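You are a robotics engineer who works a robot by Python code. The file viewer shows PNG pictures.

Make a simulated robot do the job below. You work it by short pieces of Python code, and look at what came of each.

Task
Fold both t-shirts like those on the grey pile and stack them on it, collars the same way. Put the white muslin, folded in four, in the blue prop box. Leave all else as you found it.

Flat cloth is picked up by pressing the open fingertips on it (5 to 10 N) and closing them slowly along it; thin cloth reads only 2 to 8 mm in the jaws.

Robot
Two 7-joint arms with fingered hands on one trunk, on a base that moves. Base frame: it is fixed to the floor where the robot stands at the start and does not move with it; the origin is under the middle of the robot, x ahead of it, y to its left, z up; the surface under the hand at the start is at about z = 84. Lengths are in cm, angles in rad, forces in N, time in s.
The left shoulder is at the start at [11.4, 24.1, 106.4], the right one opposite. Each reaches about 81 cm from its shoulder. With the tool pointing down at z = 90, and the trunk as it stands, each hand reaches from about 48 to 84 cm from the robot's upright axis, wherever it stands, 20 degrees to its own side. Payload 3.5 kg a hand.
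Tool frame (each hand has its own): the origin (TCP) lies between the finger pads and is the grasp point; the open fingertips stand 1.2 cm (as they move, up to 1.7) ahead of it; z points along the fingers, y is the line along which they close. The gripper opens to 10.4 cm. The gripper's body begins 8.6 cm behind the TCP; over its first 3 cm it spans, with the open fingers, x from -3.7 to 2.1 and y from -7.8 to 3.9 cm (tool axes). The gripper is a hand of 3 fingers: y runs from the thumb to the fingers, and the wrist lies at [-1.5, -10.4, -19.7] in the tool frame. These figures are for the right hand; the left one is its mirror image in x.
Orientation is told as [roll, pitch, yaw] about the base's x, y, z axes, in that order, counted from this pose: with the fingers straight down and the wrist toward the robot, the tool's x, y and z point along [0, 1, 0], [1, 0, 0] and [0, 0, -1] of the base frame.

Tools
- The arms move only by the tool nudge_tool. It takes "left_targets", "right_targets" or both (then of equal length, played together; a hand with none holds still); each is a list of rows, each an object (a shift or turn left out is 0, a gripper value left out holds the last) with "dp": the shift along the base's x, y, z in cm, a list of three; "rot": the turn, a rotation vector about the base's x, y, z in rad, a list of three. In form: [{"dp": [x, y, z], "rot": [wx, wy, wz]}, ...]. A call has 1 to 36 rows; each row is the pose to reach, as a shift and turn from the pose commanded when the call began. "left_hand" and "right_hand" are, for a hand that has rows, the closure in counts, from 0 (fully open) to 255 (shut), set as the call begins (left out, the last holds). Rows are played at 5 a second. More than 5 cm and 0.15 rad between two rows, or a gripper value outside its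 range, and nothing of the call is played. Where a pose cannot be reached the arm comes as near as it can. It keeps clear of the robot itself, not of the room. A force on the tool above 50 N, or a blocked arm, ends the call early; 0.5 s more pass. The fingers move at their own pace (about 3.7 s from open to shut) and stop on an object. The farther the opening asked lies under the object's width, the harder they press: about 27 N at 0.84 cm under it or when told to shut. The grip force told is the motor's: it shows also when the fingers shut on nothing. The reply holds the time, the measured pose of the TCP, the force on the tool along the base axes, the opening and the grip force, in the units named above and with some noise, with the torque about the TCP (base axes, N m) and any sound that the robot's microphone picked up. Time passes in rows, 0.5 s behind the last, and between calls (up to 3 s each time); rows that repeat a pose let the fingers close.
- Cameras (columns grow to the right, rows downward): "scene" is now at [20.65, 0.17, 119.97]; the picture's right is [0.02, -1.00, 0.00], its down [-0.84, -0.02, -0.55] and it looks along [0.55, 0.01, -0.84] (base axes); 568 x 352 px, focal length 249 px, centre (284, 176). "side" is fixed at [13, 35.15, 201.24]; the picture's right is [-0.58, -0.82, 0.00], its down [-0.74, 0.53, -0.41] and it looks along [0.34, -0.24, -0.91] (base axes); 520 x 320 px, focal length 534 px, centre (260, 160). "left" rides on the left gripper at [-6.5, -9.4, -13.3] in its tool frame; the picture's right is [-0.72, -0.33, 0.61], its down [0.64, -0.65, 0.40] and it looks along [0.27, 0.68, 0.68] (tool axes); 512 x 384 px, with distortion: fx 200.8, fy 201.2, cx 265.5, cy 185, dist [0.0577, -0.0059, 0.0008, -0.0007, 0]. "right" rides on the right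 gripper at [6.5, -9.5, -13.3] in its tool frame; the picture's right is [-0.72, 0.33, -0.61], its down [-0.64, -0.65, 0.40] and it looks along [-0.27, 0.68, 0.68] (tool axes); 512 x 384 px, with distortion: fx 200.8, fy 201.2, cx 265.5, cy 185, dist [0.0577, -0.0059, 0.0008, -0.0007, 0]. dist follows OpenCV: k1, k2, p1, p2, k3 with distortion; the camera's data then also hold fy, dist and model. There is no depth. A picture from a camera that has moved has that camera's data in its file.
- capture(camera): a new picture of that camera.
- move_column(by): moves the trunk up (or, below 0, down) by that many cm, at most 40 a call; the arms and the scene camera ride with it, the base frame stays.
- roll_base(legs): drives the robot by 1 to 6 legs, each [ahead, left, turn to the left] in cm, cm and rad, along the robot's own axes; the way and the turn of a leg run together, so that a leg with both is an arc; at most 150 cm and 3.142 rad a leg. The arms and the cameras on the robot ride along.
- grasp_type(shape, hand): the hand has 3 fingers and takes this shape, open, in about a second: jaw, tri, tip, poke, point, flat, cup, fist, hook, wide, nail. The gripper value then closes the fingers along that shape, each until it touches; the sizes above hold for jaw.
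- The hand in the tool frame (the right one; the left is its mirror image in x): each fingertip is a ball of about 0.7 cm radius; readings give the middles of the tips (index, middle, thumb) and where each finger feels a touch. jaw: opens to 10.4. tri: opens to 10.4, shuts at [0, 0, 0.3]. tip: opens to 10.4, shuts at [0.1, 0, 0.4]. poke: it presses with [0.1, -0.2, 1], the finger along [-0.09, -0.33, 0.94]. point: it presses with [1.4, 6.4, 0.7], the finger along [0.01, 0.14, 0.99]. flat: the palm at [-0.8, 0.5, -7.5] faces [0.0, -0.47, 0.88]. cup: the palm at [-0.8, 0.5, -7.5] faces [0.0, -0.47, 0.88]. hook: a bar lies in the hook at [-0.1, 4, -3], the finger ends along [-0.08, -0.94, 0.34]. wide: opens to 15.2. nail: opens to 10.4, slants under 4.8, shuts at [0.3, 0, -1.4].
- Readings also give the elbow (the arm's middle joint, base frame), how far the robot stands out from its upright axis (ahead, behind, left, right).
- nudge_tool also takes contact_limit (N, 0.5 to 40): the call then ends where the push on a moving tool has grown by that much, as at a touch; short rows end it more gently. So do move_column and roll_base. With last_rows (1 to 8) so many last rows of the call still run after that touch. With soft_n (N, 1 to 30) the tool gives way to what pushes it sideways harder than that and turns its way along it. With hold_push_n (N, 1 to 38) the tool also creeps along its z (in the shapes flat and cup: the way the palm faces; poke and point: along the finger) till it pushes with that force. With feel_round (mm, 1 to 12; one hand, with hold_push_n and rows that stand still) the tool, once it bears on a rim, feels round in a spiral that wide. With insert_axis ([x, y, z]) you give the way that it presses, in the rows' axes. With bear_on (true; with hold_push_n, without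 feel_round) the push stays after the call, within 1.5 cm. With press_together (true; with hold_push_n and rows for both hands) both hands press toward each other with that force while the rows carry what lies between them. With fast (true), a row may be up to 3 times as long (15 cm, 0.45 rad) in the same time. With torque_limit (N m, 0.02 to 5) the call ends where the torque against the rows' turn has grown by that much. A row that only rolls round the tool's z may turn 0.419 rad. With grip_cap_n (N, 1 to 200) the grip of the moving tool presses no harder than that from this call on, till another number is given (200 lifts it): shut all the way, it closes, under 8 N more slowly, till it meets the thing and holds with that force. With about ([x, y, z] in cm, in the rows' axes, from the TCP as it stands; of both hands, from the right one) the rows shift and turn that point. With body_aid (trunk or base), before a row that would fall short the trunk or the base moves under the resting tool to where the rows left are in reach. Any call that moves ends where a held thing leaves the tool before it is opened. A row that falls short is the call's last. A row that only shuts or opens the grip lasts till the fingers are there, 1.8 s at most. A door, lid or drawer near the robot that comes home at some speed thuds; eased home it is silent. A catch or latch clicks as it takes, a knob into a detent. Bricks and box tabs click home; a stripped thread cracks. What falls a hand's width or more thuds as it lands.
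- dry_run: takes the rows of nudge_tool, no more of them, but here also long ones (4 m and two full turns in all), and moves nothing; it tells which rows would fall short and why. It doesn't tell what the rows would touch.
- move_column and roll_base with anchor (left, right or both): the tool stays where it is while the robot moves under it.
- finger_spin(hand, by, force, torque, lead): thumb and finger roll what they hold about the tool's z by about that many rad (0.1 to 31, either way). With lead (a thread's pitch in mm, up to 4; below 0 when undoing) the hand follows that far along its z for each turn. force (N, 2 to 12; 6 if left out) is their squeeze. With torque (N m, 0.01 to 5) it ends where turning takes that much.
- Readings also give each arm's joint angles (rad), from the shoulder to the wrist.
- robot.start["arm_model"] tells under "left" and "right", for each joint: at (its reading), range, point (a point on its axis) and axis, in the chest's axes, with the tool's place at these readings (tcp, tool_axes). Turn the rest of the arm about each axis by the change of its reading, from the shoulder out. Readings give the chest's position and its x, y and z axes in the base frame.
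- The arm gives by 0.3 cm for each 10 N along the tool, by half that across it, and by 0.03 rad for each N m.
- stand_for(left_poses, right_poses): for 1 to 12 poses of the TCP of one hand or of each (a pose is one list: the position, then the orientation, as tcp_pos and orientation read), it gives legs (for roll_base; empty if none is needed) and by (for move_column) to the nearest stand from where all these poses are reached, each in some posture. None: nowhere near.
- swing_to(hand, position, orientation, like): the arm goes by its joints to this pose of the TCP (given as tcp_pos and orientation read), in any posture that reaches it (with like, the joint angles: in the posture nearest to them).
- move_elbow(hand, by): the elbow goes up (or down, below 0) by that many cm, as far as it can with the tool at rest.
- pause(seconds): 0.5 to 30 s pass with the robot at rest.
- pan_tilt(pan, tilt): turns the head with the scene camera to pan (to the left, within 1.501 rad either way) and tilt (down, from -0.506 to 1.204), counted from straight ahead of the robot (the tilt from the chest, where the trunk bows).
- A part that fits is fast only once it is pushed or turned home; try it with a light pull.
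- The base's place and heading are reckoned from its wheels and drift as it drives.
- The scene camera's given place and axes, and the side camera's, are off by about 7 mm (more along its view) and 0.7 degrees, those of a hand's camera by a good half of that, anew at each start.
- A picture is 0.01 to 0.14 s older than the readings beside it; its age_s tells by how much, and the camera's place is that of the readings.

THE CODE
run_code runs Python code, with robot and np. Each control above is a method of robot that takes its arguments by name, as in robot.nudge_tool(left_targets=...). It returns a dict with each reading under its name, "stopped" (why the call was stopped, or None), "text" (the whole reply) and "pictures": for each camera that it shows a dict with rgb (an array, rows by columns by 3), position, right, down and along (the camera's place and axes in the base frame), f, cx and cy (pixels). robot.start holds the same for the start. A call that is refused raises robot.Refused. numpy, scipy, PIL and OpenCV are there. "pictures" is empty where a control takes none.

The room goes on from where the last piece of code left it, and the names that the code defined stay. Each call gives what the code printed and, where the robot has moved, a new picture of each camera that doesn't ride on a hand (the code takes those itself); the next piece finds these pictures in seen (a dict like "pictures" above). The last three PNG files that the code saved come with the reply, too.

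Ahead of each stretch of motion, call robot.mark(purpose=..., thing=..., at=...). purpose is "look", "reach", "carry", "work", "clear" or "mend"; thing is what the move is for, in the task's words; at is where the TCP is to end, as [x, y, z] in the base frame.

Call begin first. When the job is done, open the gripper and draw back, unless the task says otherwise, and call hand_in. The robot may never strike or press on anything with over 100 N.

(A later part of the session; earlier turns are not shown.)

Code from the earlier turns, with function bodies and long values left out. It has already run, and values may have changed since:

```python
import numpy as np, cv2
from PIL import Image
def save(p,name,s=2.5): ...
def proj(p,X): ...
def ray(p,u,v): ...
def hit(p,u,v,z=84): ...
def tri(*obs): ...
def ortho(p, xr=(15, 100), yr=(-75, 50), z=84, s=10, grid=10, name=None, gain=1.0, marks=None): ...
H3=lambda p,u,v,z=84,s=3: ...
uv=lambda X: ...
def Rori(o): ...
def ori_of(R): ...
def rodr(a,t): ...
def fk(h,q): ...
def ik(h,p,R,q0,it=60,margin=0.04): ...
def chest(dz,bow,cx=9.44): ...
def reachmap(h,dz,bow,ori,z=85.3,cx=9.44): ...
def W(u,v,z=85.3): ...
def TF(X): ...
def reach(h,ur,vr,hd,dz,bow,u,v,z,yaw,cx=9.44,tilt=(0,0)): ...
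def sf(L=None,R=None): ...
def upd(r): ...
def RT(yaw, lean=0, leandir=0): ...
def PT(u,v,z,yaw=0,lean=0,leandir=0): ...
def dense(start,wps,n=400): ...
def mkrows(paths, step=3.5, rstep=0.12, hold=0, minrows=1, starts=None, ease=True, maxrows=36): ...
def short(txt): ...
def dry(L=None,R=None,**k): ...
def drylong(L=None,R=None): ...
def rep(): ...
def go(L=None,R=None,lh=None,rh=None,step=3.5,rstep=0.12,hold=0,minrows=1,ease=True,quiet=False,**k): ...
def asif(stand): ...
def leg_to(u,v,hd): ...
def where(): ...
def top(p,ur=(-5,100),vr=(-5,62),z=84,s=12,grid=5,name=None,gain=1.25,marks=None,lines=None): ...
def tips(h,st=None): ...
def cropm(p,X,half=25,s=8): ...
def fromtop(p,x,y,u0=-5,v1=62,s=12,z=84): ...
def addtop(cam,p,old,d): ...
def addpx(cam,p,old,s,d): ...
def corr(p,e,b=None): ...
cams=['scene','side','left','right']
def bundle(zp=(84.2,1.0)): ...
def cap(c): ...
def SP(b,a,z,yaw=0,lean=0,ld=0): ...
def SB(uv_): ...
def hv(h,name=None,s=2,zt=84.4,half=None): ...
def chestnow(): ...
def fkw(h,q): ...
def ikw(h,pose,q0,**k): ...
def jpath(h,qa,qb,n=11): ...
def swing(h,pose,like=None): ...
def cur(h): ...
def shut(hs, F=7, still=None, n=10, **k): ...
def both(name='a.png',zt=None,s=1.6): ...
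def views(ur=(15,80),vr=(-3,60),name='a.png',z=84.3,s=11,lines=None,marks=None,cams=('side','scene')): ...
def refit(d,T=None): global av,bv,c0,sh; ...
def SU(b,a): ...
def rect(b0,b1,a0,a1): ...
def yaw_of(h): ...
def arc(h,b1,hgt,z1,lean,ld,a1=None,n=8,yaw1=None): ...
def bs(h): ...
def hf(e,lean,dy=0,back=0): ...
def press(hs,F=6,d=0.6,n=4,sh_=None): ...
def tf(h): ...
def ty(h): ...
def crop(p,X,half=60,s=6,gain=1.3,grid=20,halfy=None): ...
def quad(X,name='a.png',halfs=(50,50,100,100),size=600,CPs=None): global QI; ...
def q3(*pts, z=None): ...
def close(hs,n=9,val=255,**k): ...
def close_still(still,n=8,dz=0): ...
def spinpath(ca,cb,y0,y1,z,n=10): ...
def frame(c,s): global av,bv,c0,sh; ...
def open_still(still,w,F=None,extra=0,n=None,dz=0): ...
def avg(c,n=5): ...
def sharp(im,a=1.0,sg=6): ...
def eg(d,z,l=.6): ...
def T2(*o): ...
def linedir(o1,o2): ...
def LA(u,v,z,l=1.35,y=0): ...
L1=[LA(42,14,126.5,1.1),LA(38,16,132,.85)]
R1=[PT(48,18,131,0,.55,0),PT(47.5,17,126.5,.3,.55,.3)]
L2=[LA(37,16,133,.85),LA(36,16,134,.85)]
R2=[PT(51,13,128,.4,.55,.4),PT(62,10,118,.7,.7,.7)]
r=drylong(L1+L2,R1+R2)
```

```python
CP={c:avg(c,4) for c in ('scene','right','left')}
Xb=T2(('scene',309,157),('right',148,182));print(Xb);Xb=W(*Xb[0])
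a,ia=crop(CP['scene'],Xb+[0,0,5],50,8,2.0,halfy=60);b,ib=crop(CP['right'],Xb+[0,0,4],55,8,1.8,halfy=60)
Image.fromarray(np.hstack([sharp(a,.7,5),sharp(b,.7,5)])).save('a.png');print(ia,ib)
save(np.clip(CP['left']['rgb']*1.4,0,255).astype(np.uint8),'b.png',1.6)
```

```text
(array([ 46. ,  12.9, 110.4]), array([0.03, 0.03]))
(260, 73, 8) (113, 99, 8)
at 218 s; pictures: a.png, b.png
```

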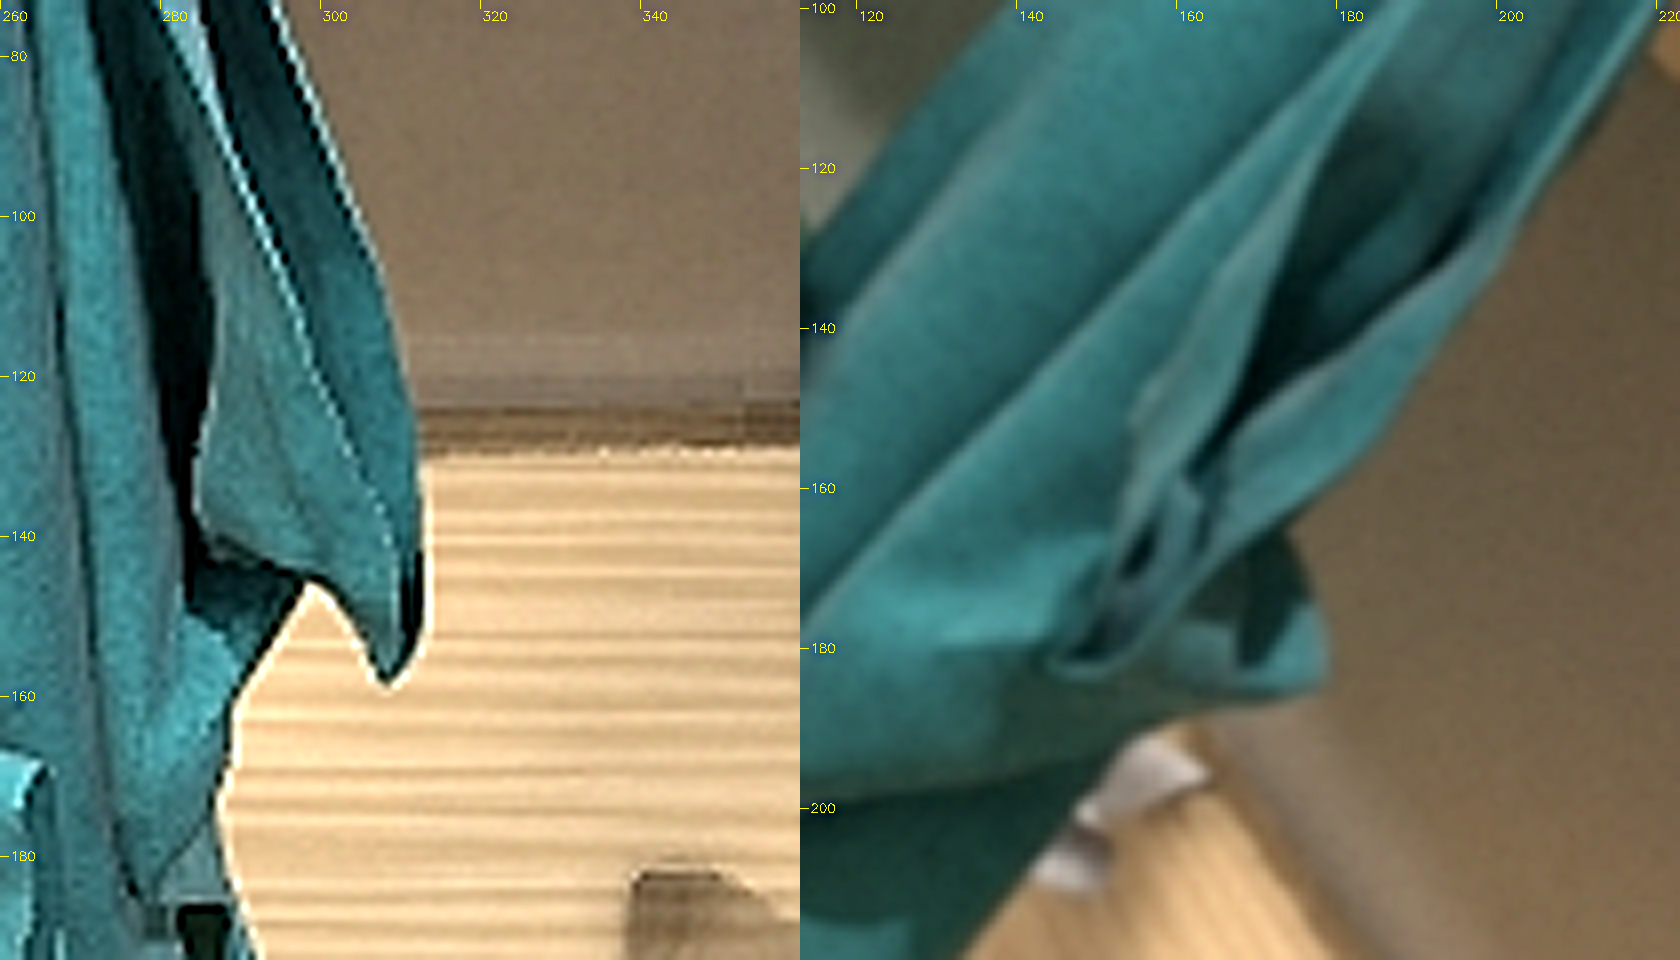

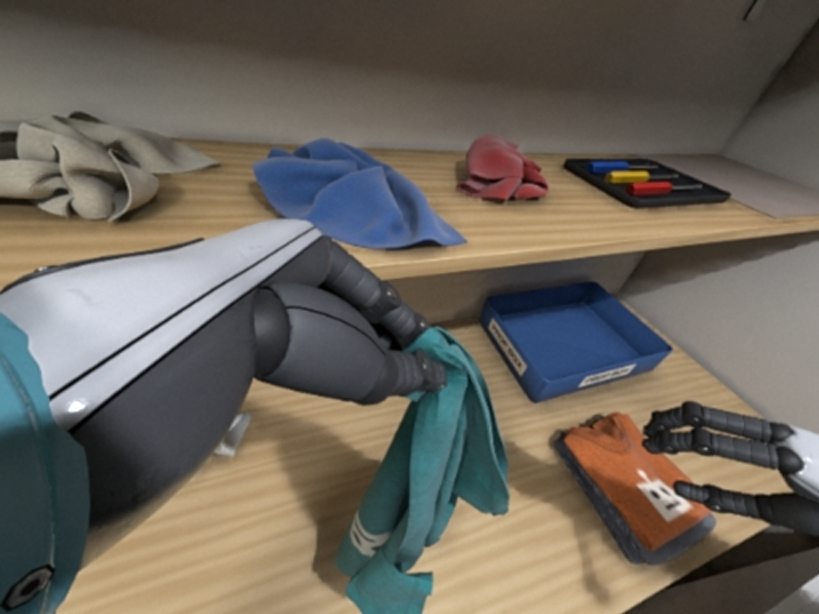

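```python
def RA(u,v,z,l=1.35,y=0): return PT(u,v,z,y,l,np.pi/2+y)
robot.mark(purpose='reach',thing='teal t-shirt, other hem corner',at=[float(a) for a in W(45,22,112)])
L=[LA(36,17.5,134,.85,.25),LA(36,19,134,.85,.45)]
R=[RA(59,15,115,.85,.1),RA(53,17.5,113,1.35,-.4)]
r=drylong(L+L[-1:],R+[RA(45,21.5,112,1.35,-.4)])
if 'every row' in r['text']:
    go(L,R,hold=4,rstep=.1)
    CP={c:cap(c) for c in cams};quad(W(46,21,112),halfs=(50,50,70,90),size=600)
```

```text
every row is in reach
left uvz [ 36.  19. 134.] rpy [-0.85 -0.    0.45] F [1.2, 1.8, -1.5] w 0.0 gF 27.4 q [ 2.14  0.66 -1.38  1.84  1.26 -1.28  2.03] elb [  2.  -7. 136.]
right uvz [ 53.   17.5 113. ] rpy [ 1.35 -0.   -0.39] F [-5.7, -0.6, -2.5] w 4.68 gF 0.0 q [ 1.18  1.06 -1.31  2.25  0.02 -0.66  2.76] elb [ 92. -13. 116.]
t 222.8 stopped None
  > left_mean force: [1.07, 2.08, -1.56]
  > right_mean force: [-5.49, -0.47, -2.47]
  > left joints allow a turn about the tool's z of: [1.047, -1.92]
  > right joints allow a turn about the tool's z of: [2.793, -0.698]
at 223 s; pictures: scene, side, a.png
```

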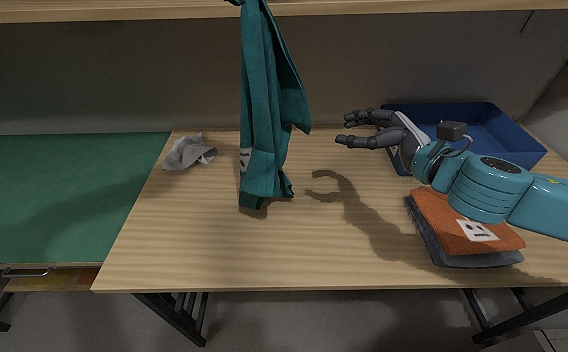

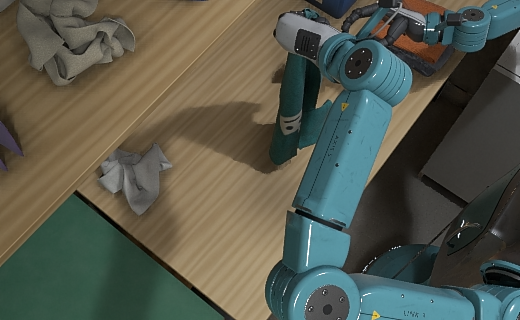

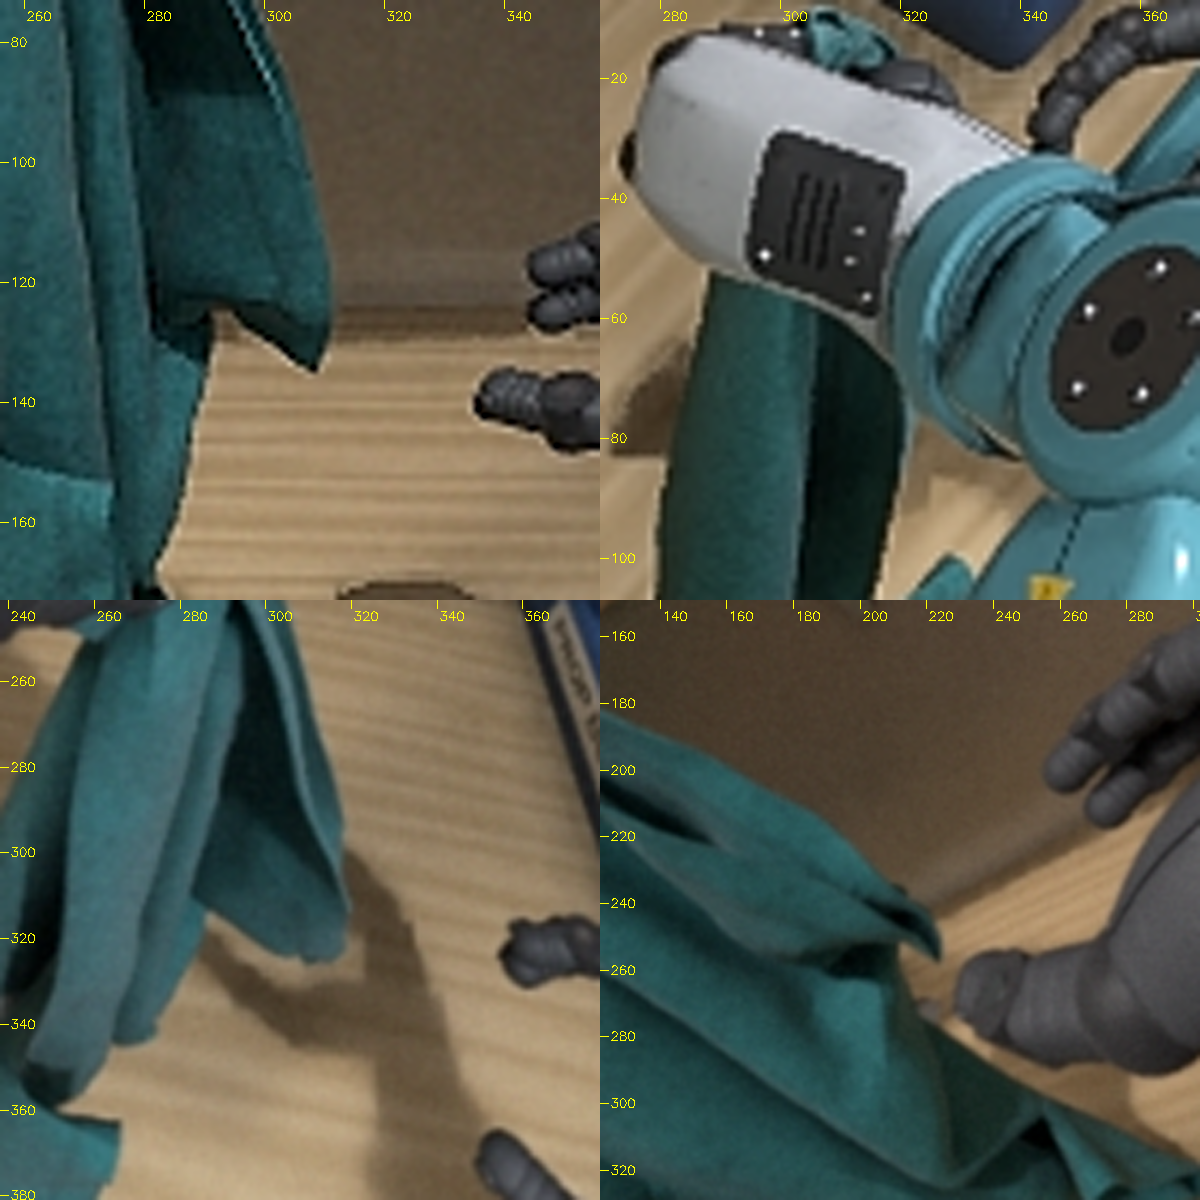

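```python
B=q3((316,373),(346,940),(940,961));print('tip',B)
print('hem up',q3((330,310),(349,912),(925,915)))
print('seam',q3((225,312),(262,945),(893,965)))
b=B[0];zd=np.array([-np.cos(.4),np.sin(.4)])
g=b[:2]+1.6*zd
go(None,[RA(*(g-4*zd),b[2]+2.6,1.35,-.4),RA(*g,b[2]+2.0,1.35,-.4)],step=1.5)
CP={c:cap(c) for c in cams};quad(W(*g,112),halfs=(40,50,60,80),size=500)
```

```text
tip (array([ 47. ,  19.8, 110.5]), array([0.7 , 1.15, 0.51]))
hem up (array([ 47.1,  20.5, 112. ]), array([0.33, 0.67, 0.53]))
seam (array([ 44.2,  20.1, 111.2]), array([1.19, 0.59, 0.8 ]))
left uvz [ 36.  19. 134.] rpy [-0.85 -0.    0.45] F [1.2, 2.1, -1.3] w 0.0 gF 27.0 q [ 2.14  0.66 -1.39  1.85  1.26 -1.28  2.03] elb [  2.  -7. 136.]
right uvz [ 45.5  20.5 112.5] rpy [ 1.35 -0.   -0.4 ] F [-5.1, -0.1, -1.9] w 4.68 gF 0.0 q [ 1.11  0.74 -1.21  2.1   0.04 -0.81  2.6 ] elb [ 85.  -8. 112.]
t 224.9 stopped None
  > right joints allow a turn about the tool's z of: [1.571, -0.873]
at 225 s; pictures: scene, side, a.png
```

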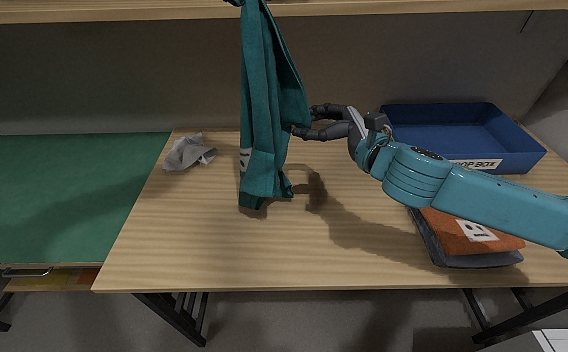

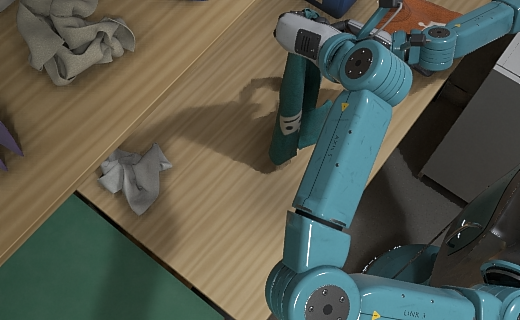

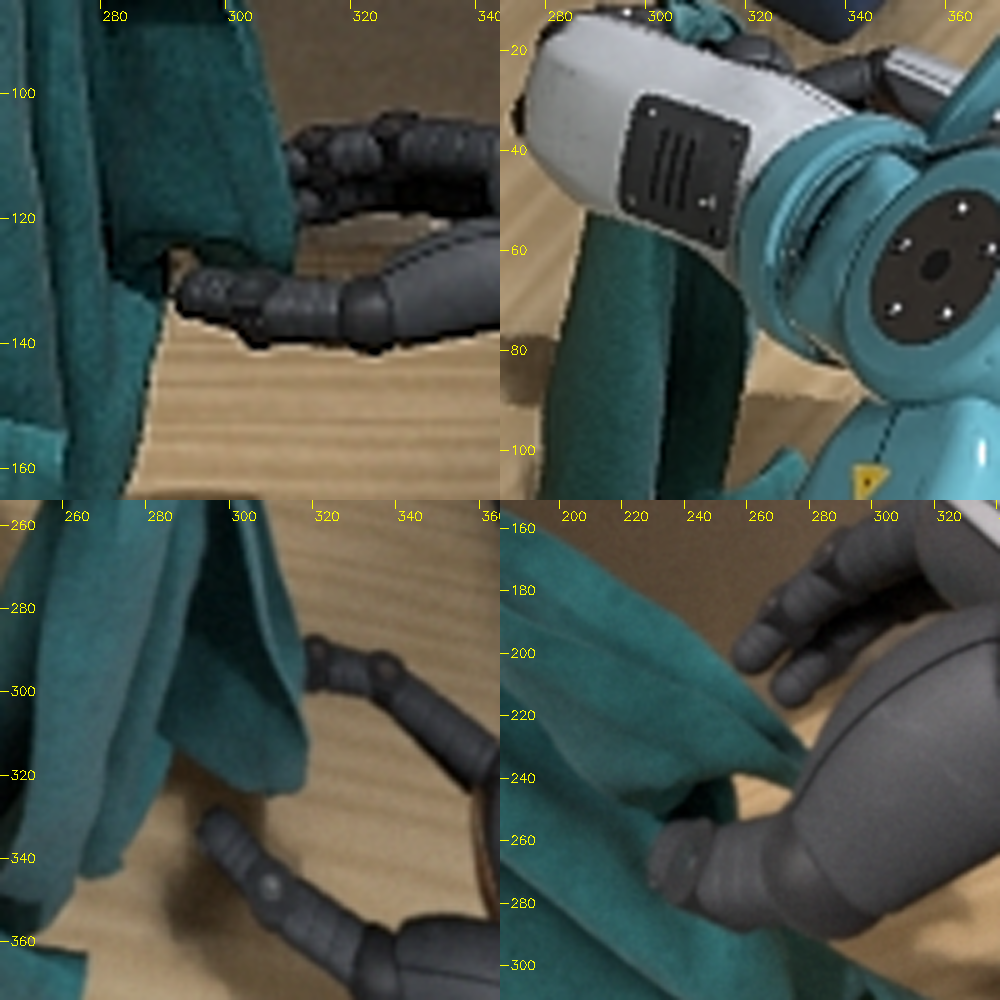

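```python
go(None,[RA(45.5,20.5,113.1,1.35,-.4)],rh=255,minrows=2,hold=8)
CP={c:cap(c) for c in cams};quad(W(45.5,20.5,113),halfs=(40,50,60,80),size=450)
```

```text
left uvz [ 36.  19. 134.] rpy [-0.85 -0.    0.45] F [0.9, 2.3, -1.3] w 0.0 gF 27.2 q [ 2.14  0.66 -1.39  1.85  1.26 -1.28  2.03] elb [  2.  -7. 136.]
right uvz [ 45.5  20.5 113.1] rpy [ 1.35 -0.   -0.4 ] F [-6.1, -0.2, -2.8] w 0.0 gF 27.1 q [ 1.13  0.74 -1.21  2.1   0.06 -0.82  2.59] elb [ 85.  -8. 112.]
t 227.3 stopped None
  > left_mean force: [1.1, 2.02, -1.27]
  > right_mean force: [-6.13, -0.29, -2.83]
  > right joints allow a turn about the tool's z of: [1.571, -0.873]
at 228 s; pictures: scene, side, a.png
```

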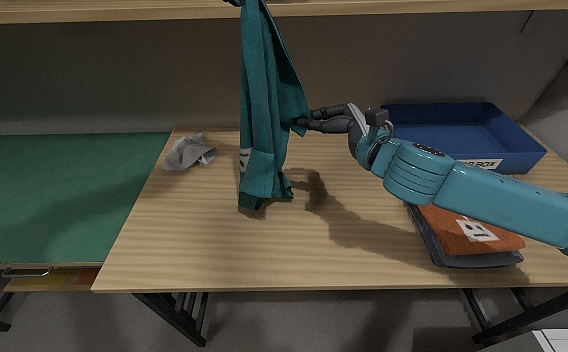

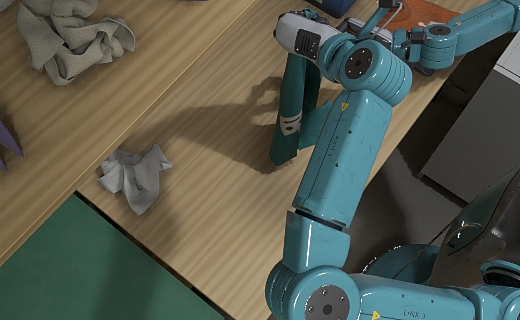

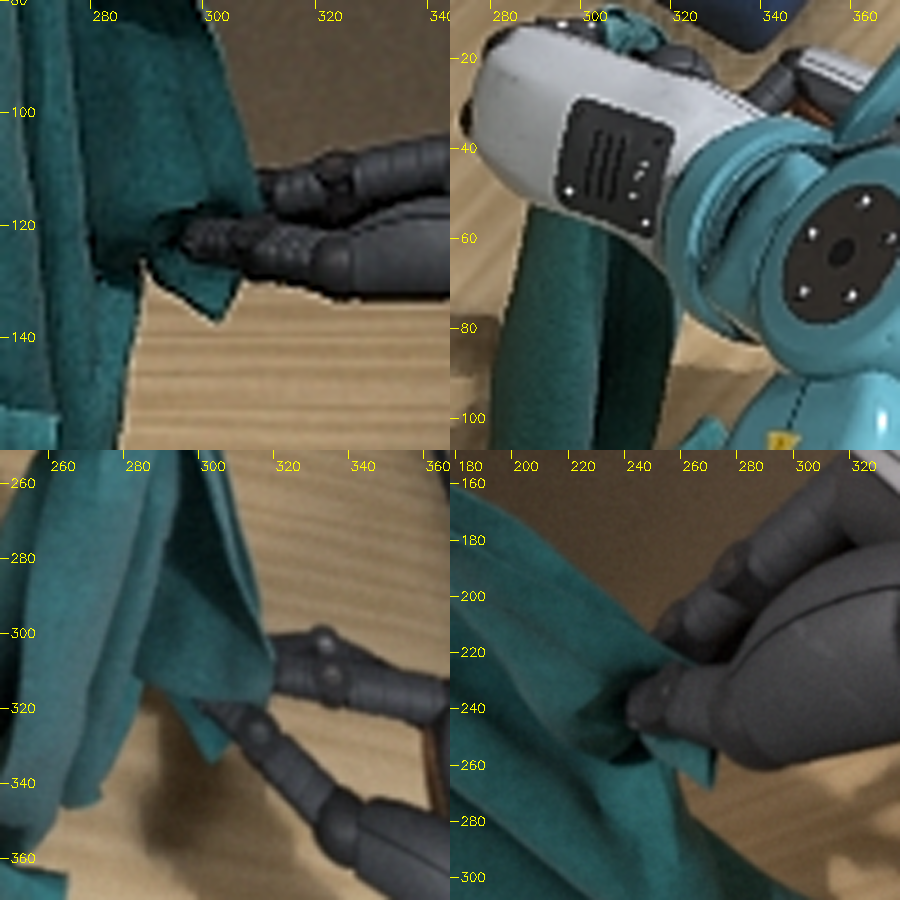

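```python
robot.mark(purpose='work',thing='spread teal t-shirt',at=[float(a) for a in W(57,14,133)])
L=[LA(35.5,17.5,134,.8,.3),LA(34.8,16,133.5,.75,.1),LA(34,14,133,.7,-.1)]
R=[RA(51.5,19,118.5,1.15,-.25),RA(56,16.5,126,.9,-.05),RA(57.2,14,133,.7,.1)]
r=drylong(L,R)
if 'every row' in r['text']:
    go(L,R,step=2,rstep=.08,hold=4)
    CP={c:cap(c) for c in cams};save(CP['scene'],'a.png',2);both('b.png')
```

```text
every row is in reach
left uvz [ 33.9  14.1 133. ] rpy [-0.7  -0.   -0.09] F [1.4, 0.7, -0.4] w 0.0 gF 26.8 q [ 2.02  0.79 -1.23  1.76  1.7  -1.2   1.25] elb [ -1.  -8. 132.]
right uvz [ 57.2  14.  133. ] rpy [0.7  0.01 0.1 ] F [-2.7, -0.5, 0.0] w 0.0 gF 26.9 q [ 2.07  0.95 -1.29  1.74  1.84 -1.2   1.08] elb [ 89. -11. 132.]
t 232.2 stopped None
  > left_mean force: [1.66, 0.45, -0.33]
  > right_mean force: [-2.53, -0.14, -0.1]
  > left joints allow a turn about the tool's z of: [2.269, -1.745]
  > right joints allow a turn about the tool's z of: [1.745, -2.269]
at 235 s; pictures: scene, side, a.png, b.png
```

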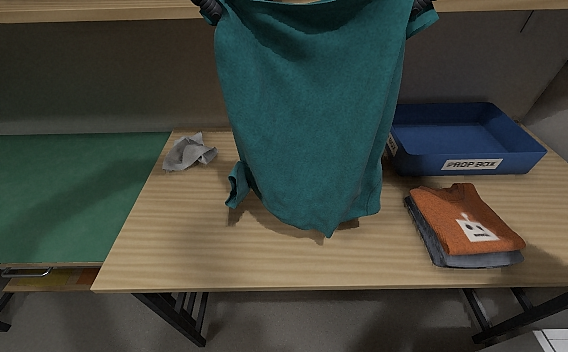

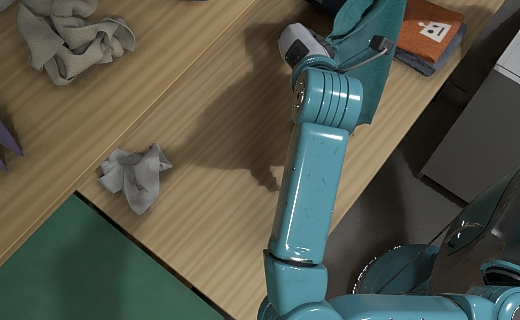

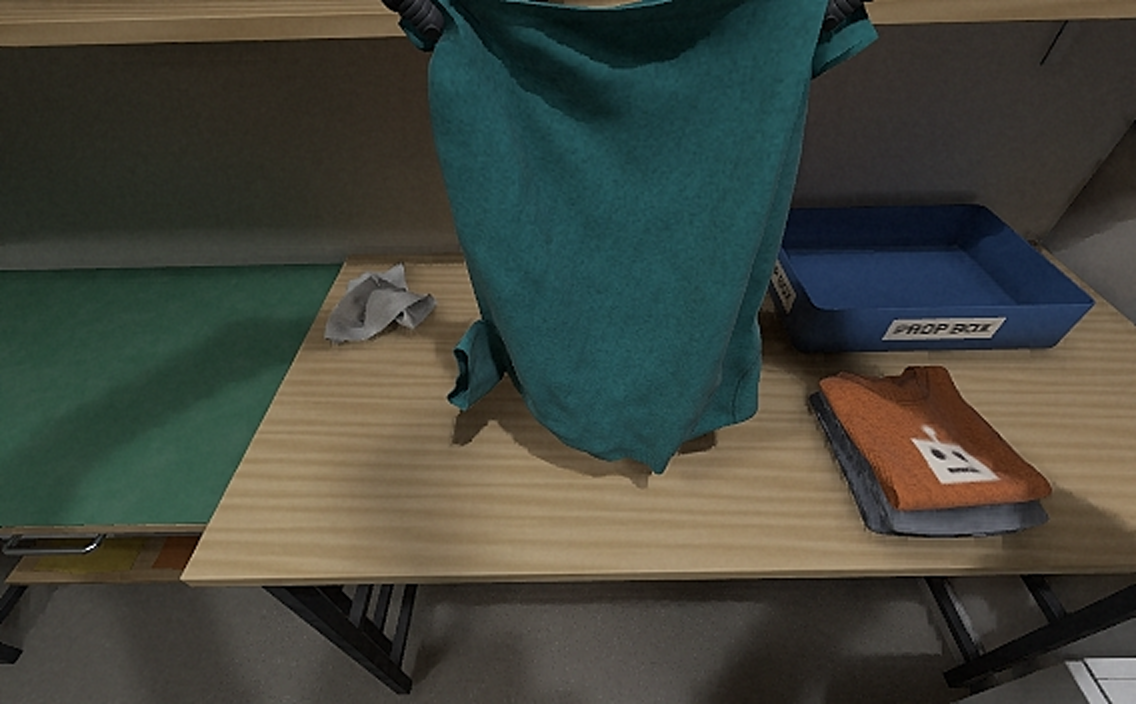

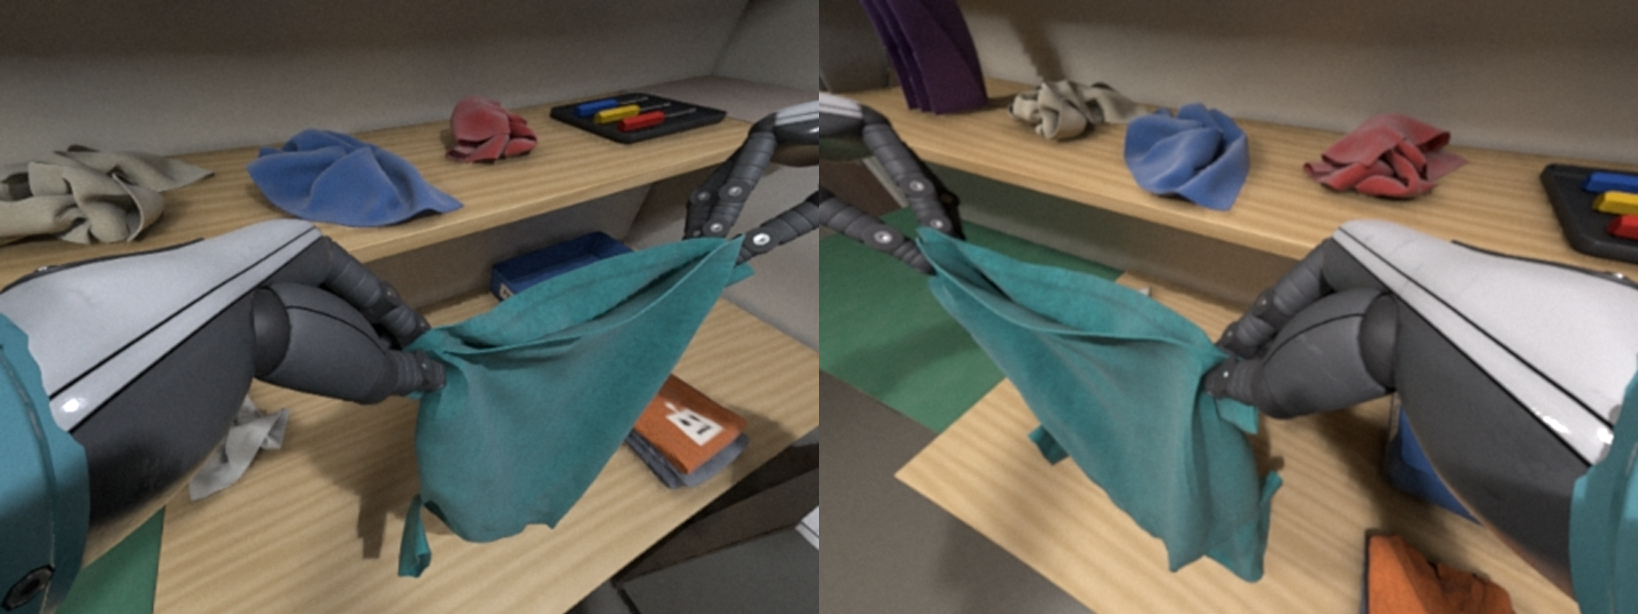

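```python
L=[LA(37.5,11,132,.6,-.15)];R=[RA(62.7,11,132,.6,.15)]
r=dry(L,R,step=1.2)
if 'every row' in r['text']:
    go(L,R,step=1.2,hold=5)
    CP={c:cap(c) for c in cams};quad(W(50,12,97),halfs=(120,110,130,130),size=700)
```

```text
7 rows: every row is in reach
left uvz [ 37.6  10.9 132. ] rpy [-0.6   0.01 -0.15] F [1.5, 0.6, -0.1] w 0.0 gF 26.7 q [ 2.09  0.7  -1.27  1.83  1.69 -1.25  1.32] elb [  1.  -7. 134.]
right uvz [ 62.7  11.1 132. ] rpy [0.6  0.01 0.15] F [-1.6, 0.7, 0.3] w 0.0 gF 27.1 q [ 2.11  1.08 -1.29  1.79  1.92 -1.31  0.91] elb [ 92. -14. 131.]
t 237.9 stopped None
  > left_mean force: [1.47, 0.6, -0.29]
  > right_mean force: [-1.54, 0.74, 0.42]
  > left joints allow a turn about the tool's z of: [2.443, -1.92]
  > right joints allow a turn about the tool's z of: [1.92, -2.094]
at 239 s; pictures: scene, side, a.png
```

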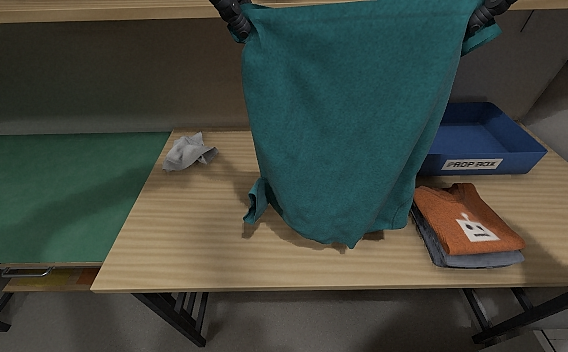

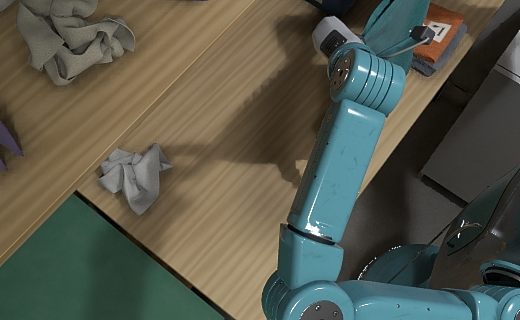

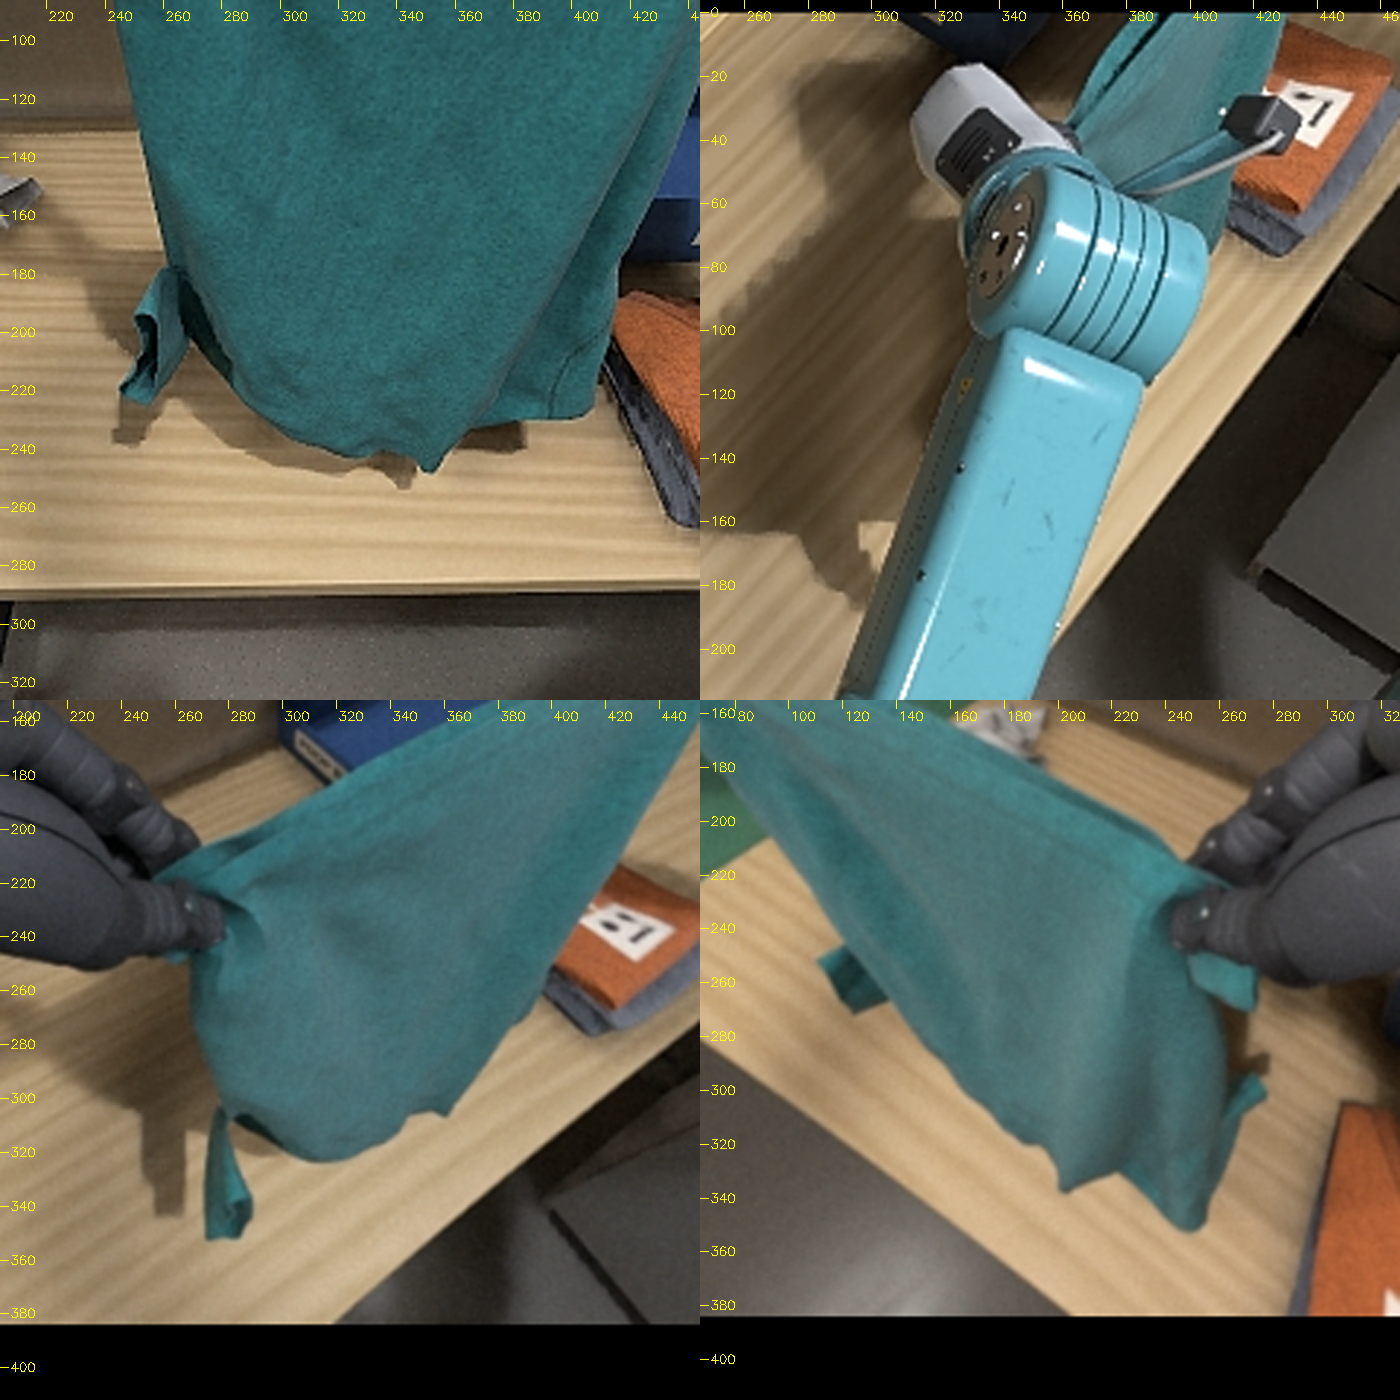

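```python
print('colR',q3((428,472),(447,1116),(1065,1192)))
print('shR',q3((592,412),(1193,1231)))
print('cuffL low',q3((137,404),(208,1240),(853,1014)),'cuffL up',q3((135,318),(250,1215),(820,962)))
for z in (92,96,100,104):print('cuffR',z,q3((1262,1085),z=z))
for pan in [0]:
    f=asif((45,-27.5,0))
    wp=[(50,10,128),(46,12,125),(45,20,117)]
    wp2=[(45,28,108),(45,36,99)]
    drylong([LA(u-12.55,v,z,.5,-.15) for u,v,z in wp]+f([LA(u-12.55,v,z,.3,-.15) for u,v,z in wp2]),[RA(u+12.55,v,z,.5,.15) for u,v,z in wp]+f([RA(u+12.55,v,z,.3,.15) for u,v,z in wp2]))
```

```text
colR (array([55.7,  5.7, 90.6]), array([0.21, 0.29, 0.21]))
shR (array([66.2,  7.8, 95.7]), array([0.25, 0.25]))
cuffL low (array([34.1,  7.3, 97.1]), array([0.63, 0.7 , 0.48])) cuffL up (array([ 36.1,   6.6, 107.4]), array([0.23, 0.62, 0.61]))
cuffR 92 [66.6 19.8 92. ]
cuffR 96 [66.5 18.5 96. ]
cuffR 100 [ 66.5  17.3 100. ]
cuffR 104 [ 66.4  16.  104. ]
every row is in reach
at 239 s; pictures: scene, side
```

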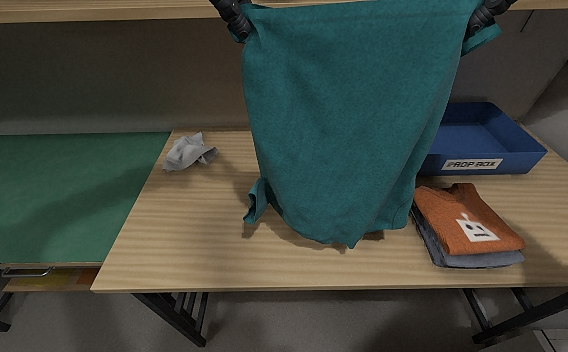

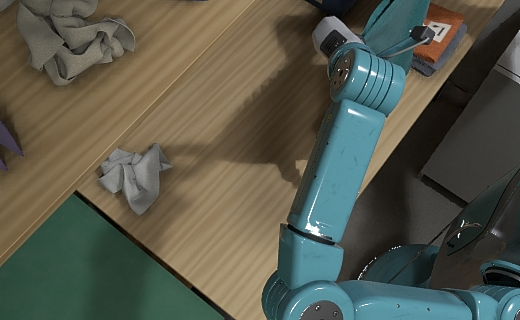

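```python
robot.mark(purpose='work',thing='lay teal t-shirt out face down',at=[float(a) for a in W(57,45,87)])
HW=12.5
def pair(wp,yaw=0):
    return ([LA(u-HW,v,z,l,-.15) for u,v,z,l in wp],[RA(u+HW,v,z,l,.15) for u,v,z,l in wp])
L,R=pair([(52.5,9,128,.55),(53.5,10,123.5,.5),(52.5,13,119,.5),(47,17,115.5,.45),(42,21,112,.4)])
r=dry(L,R,step=1.6)
if 'every row' in r['text']:
    go(L,R,step=1.6,hold=1)
    CP={c:cap(c) for c in cams};quad(W(46,12,90),halfs=(130,110,150,150),size=700)
```

```text
23 rows: every row is in reach
left uvz [ 29.4  21.  112. ] rpy [-0.4  -0.   -0.16] F [0.8, -0.3, -0.2] w 0.0 gF 27.3 q [ 1.78  0.82 -1.52  1.75  1.42 -0.98  0.98] elb [ -2.  -7. 126.]
right uvz [ 54.4  20.9 111.9] rpy [ 0.4  -0.01  0.15] F [-2.3, -0.3, 0.5] w 0.0 gF 26.6 q [ 1.79  0.81 -1.53  1.77  1.38 -0.97  1.04] elb [ 86.  -6. 126.]
t 243.9 stopped None
  > left joints allow a turn about the tool's z of: [1.92, -2.094]
  > right joints allow a turn about the tool's z of: [2.269, -1.92]
at 244 s; pictures: scene, side, a.png
```

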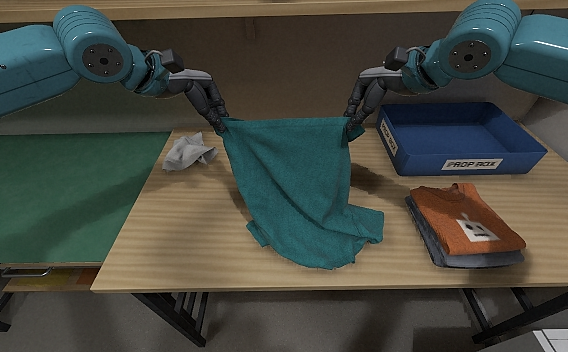

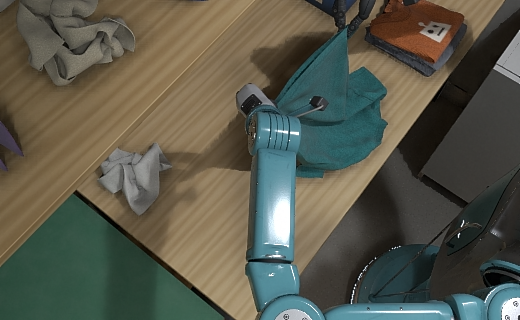

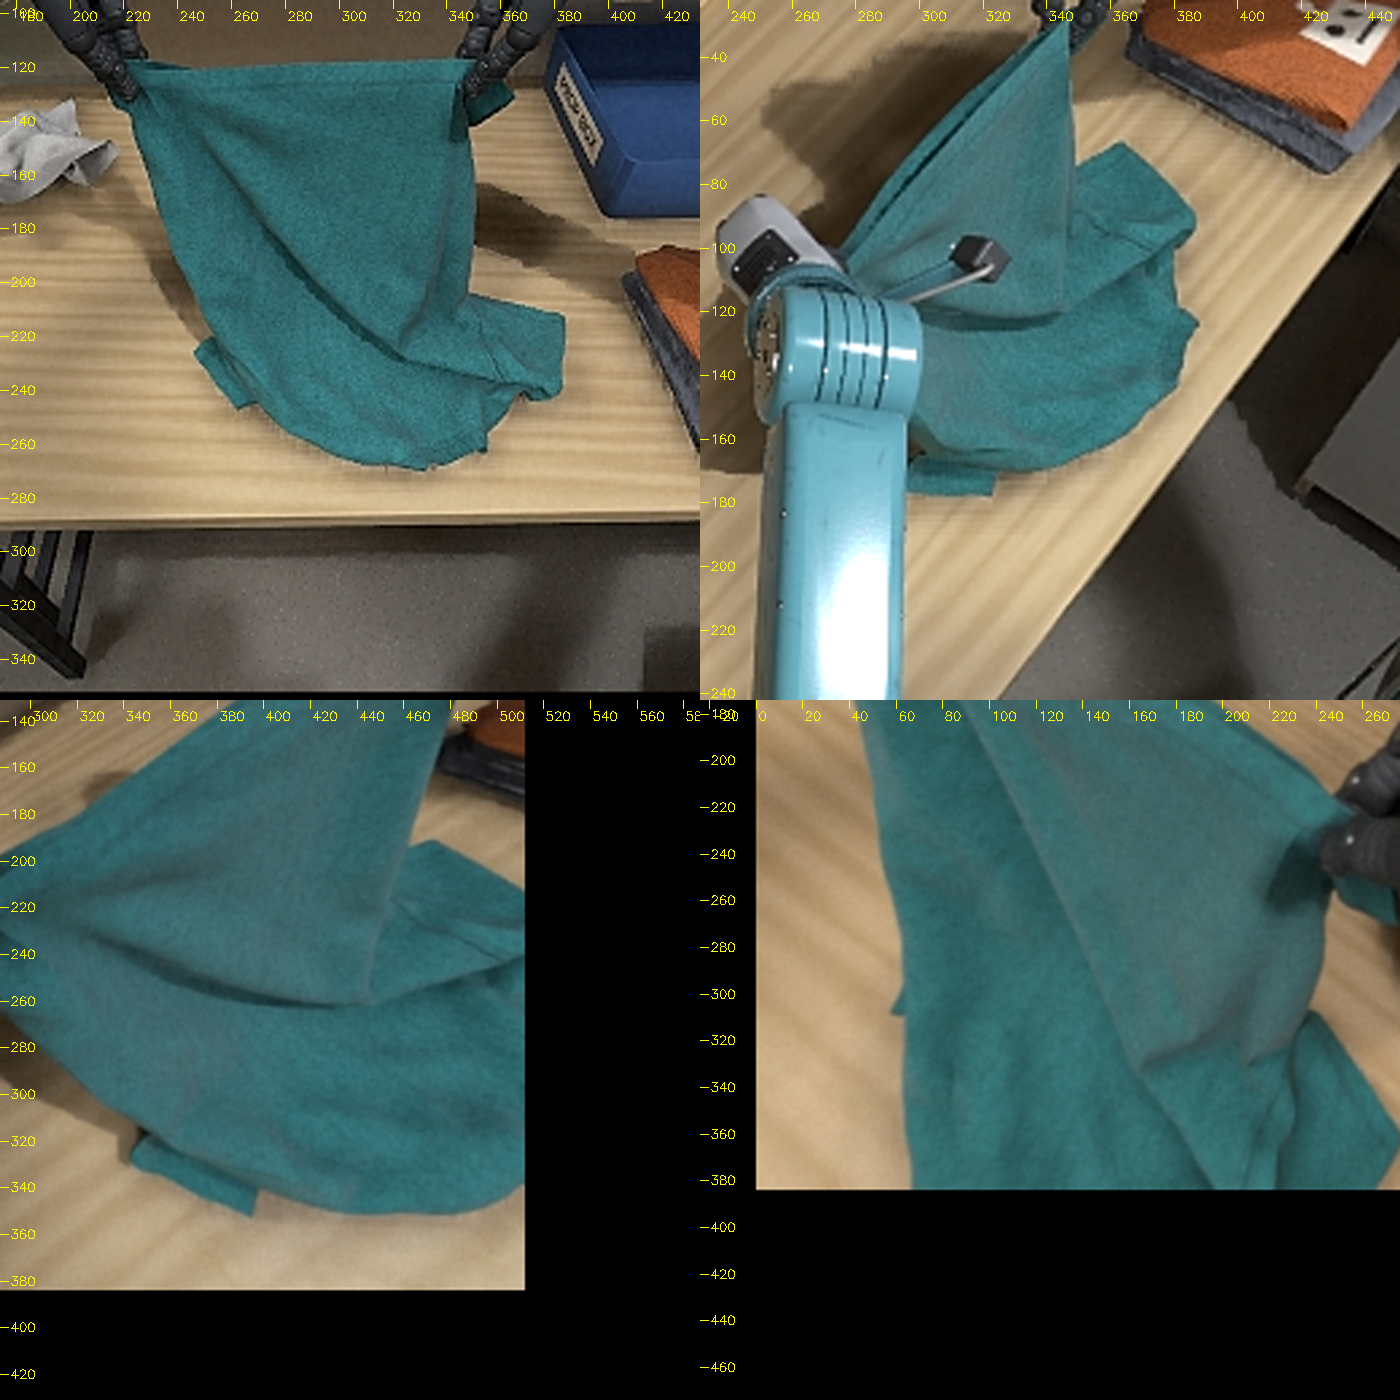

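```python
f=asif((47,-27.5,0))
L1,R1=pair([(45,24.5,106.5,.35)])
L2,R2=pair([(50.5,36,99,.25),(51,41,93,.15),(51,45.5,87.3,0.05)])
r=drylong(L1+f(L2),R1+f(R2))
if 'every row' in r['text']:
    go(L1,R1,step=1.6,quiet=True)
    upd(robot.roll_base(legs=[leg_to(47,-27.5,0)]));rep();where()
    go(L2,R2,step=1.6)
    views(ur=(15,80),vr=(-3,56),z=84.4);both('b.png')
```

```text
left hand would fall short: row 4 (row 4: the arm is stretched; short by 3.4 cm and 0.052 rad; the last pose is in reach with the trunk moved by -15.0 cm; with body_aid the robot looks for a place from which the rows are in reach)
right hand would fall short: row 4 (row 4: the arm is stretched; short by 2.1 cm and 0.035 rad; the last pose is in reach with the trunk moved by -15.0 cm; with body_aid the robot looks for a place from which the rows are in reach)
at 244 s; pictures: scene, side
```

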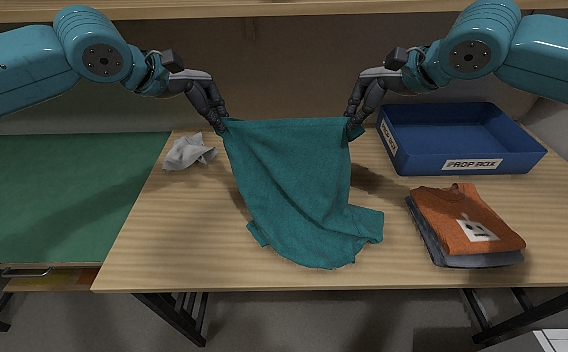

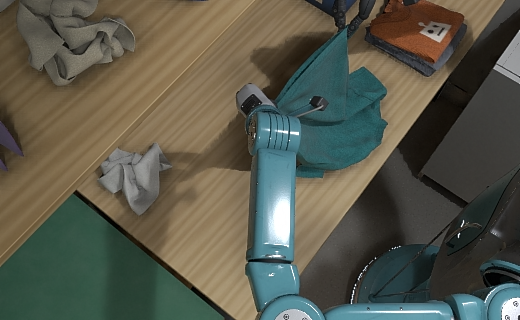

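```python
go(L1,R1,step=1.6,quiet=True)
upd(robot.roll_base(legs=[leg_to(49,-27.5,0)]));where()
upd(robot.move_column(by=-13,anchor='both'));rep();where()
L2,R2=pair([(51,36,99,.25),(51,41,93,.15),(51,45.5,87.3,0.05)])
r=dry(L2,R2,step=1.6)
if 'every row' in r['text']:
    go(L2,R2,step=1.6)
    views(ur=(15,80),vr=(-3,56),z=84.4);both('b.png')
```

```text
robot u,v,hd [ 49.1 -27.4] 0.003 chest [14.59, -27.04, 123.91] [0.9539, 0.282, -0.103] out [64.0, 24.0, 47.0, 50.0]
left uvz [ 39.1  31.7 106.6] rpy [-0.35  0.   -0.15] F [1.3, -0.3, -0.8] w 0.0 gF 27.1 q [ 2.04  0.69 -1.45  1.68  1.48 -1.18  1.03] elb [  8.   6. 117.]
right uvz [ 64.1  31.7 106.6] rpy [0.35 0.   0.15] F [-1.2, 0.0, -0.1] w 0.0 gF 26.9 q [ 2.04  0.82 -1.45  1.7   1.55 -1.16  0.9 ] elb [ 93.   4. 116.]
t 250.6 stopped None
robot u,v,hd [ 49.1 -27.4] 0.003 chest [18.51, -25.86, 110.9] [0.9359, 0.2767, -0.218] out [64.0, 24.0, 48.0, 51.0]
18 rows: every row is in reach
left uvz [38.5 45.5 87.2] rpy [-0.05  0.   -0.15] F [0.4, -0.5, 0.2] w 0.0 gF 26.6 q [ 1.74  0.27 -1.61  0.94  1.24 -0.93  0.65] elb [ 19.  12. 109.]
right uvz [63.5 45.6 87.2] rpy [ 0.05 -0.    0.15] F [-1.5, -0.7, 0.3] w 0.0 gF 26.7 q [ 1.75  0.38 -1.62  1.01  1.26 -0.91  0.61] elb [ 82.  11. 109.]
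t 255.2 stopped None
  > left joints allow a turn about the tool's z of: [0.698, -0.873]
  > right joints allow a turn about the tool's z of: [1.047, -0.698]
at 256 s; pictures: scene, side, a.png, b.png
```

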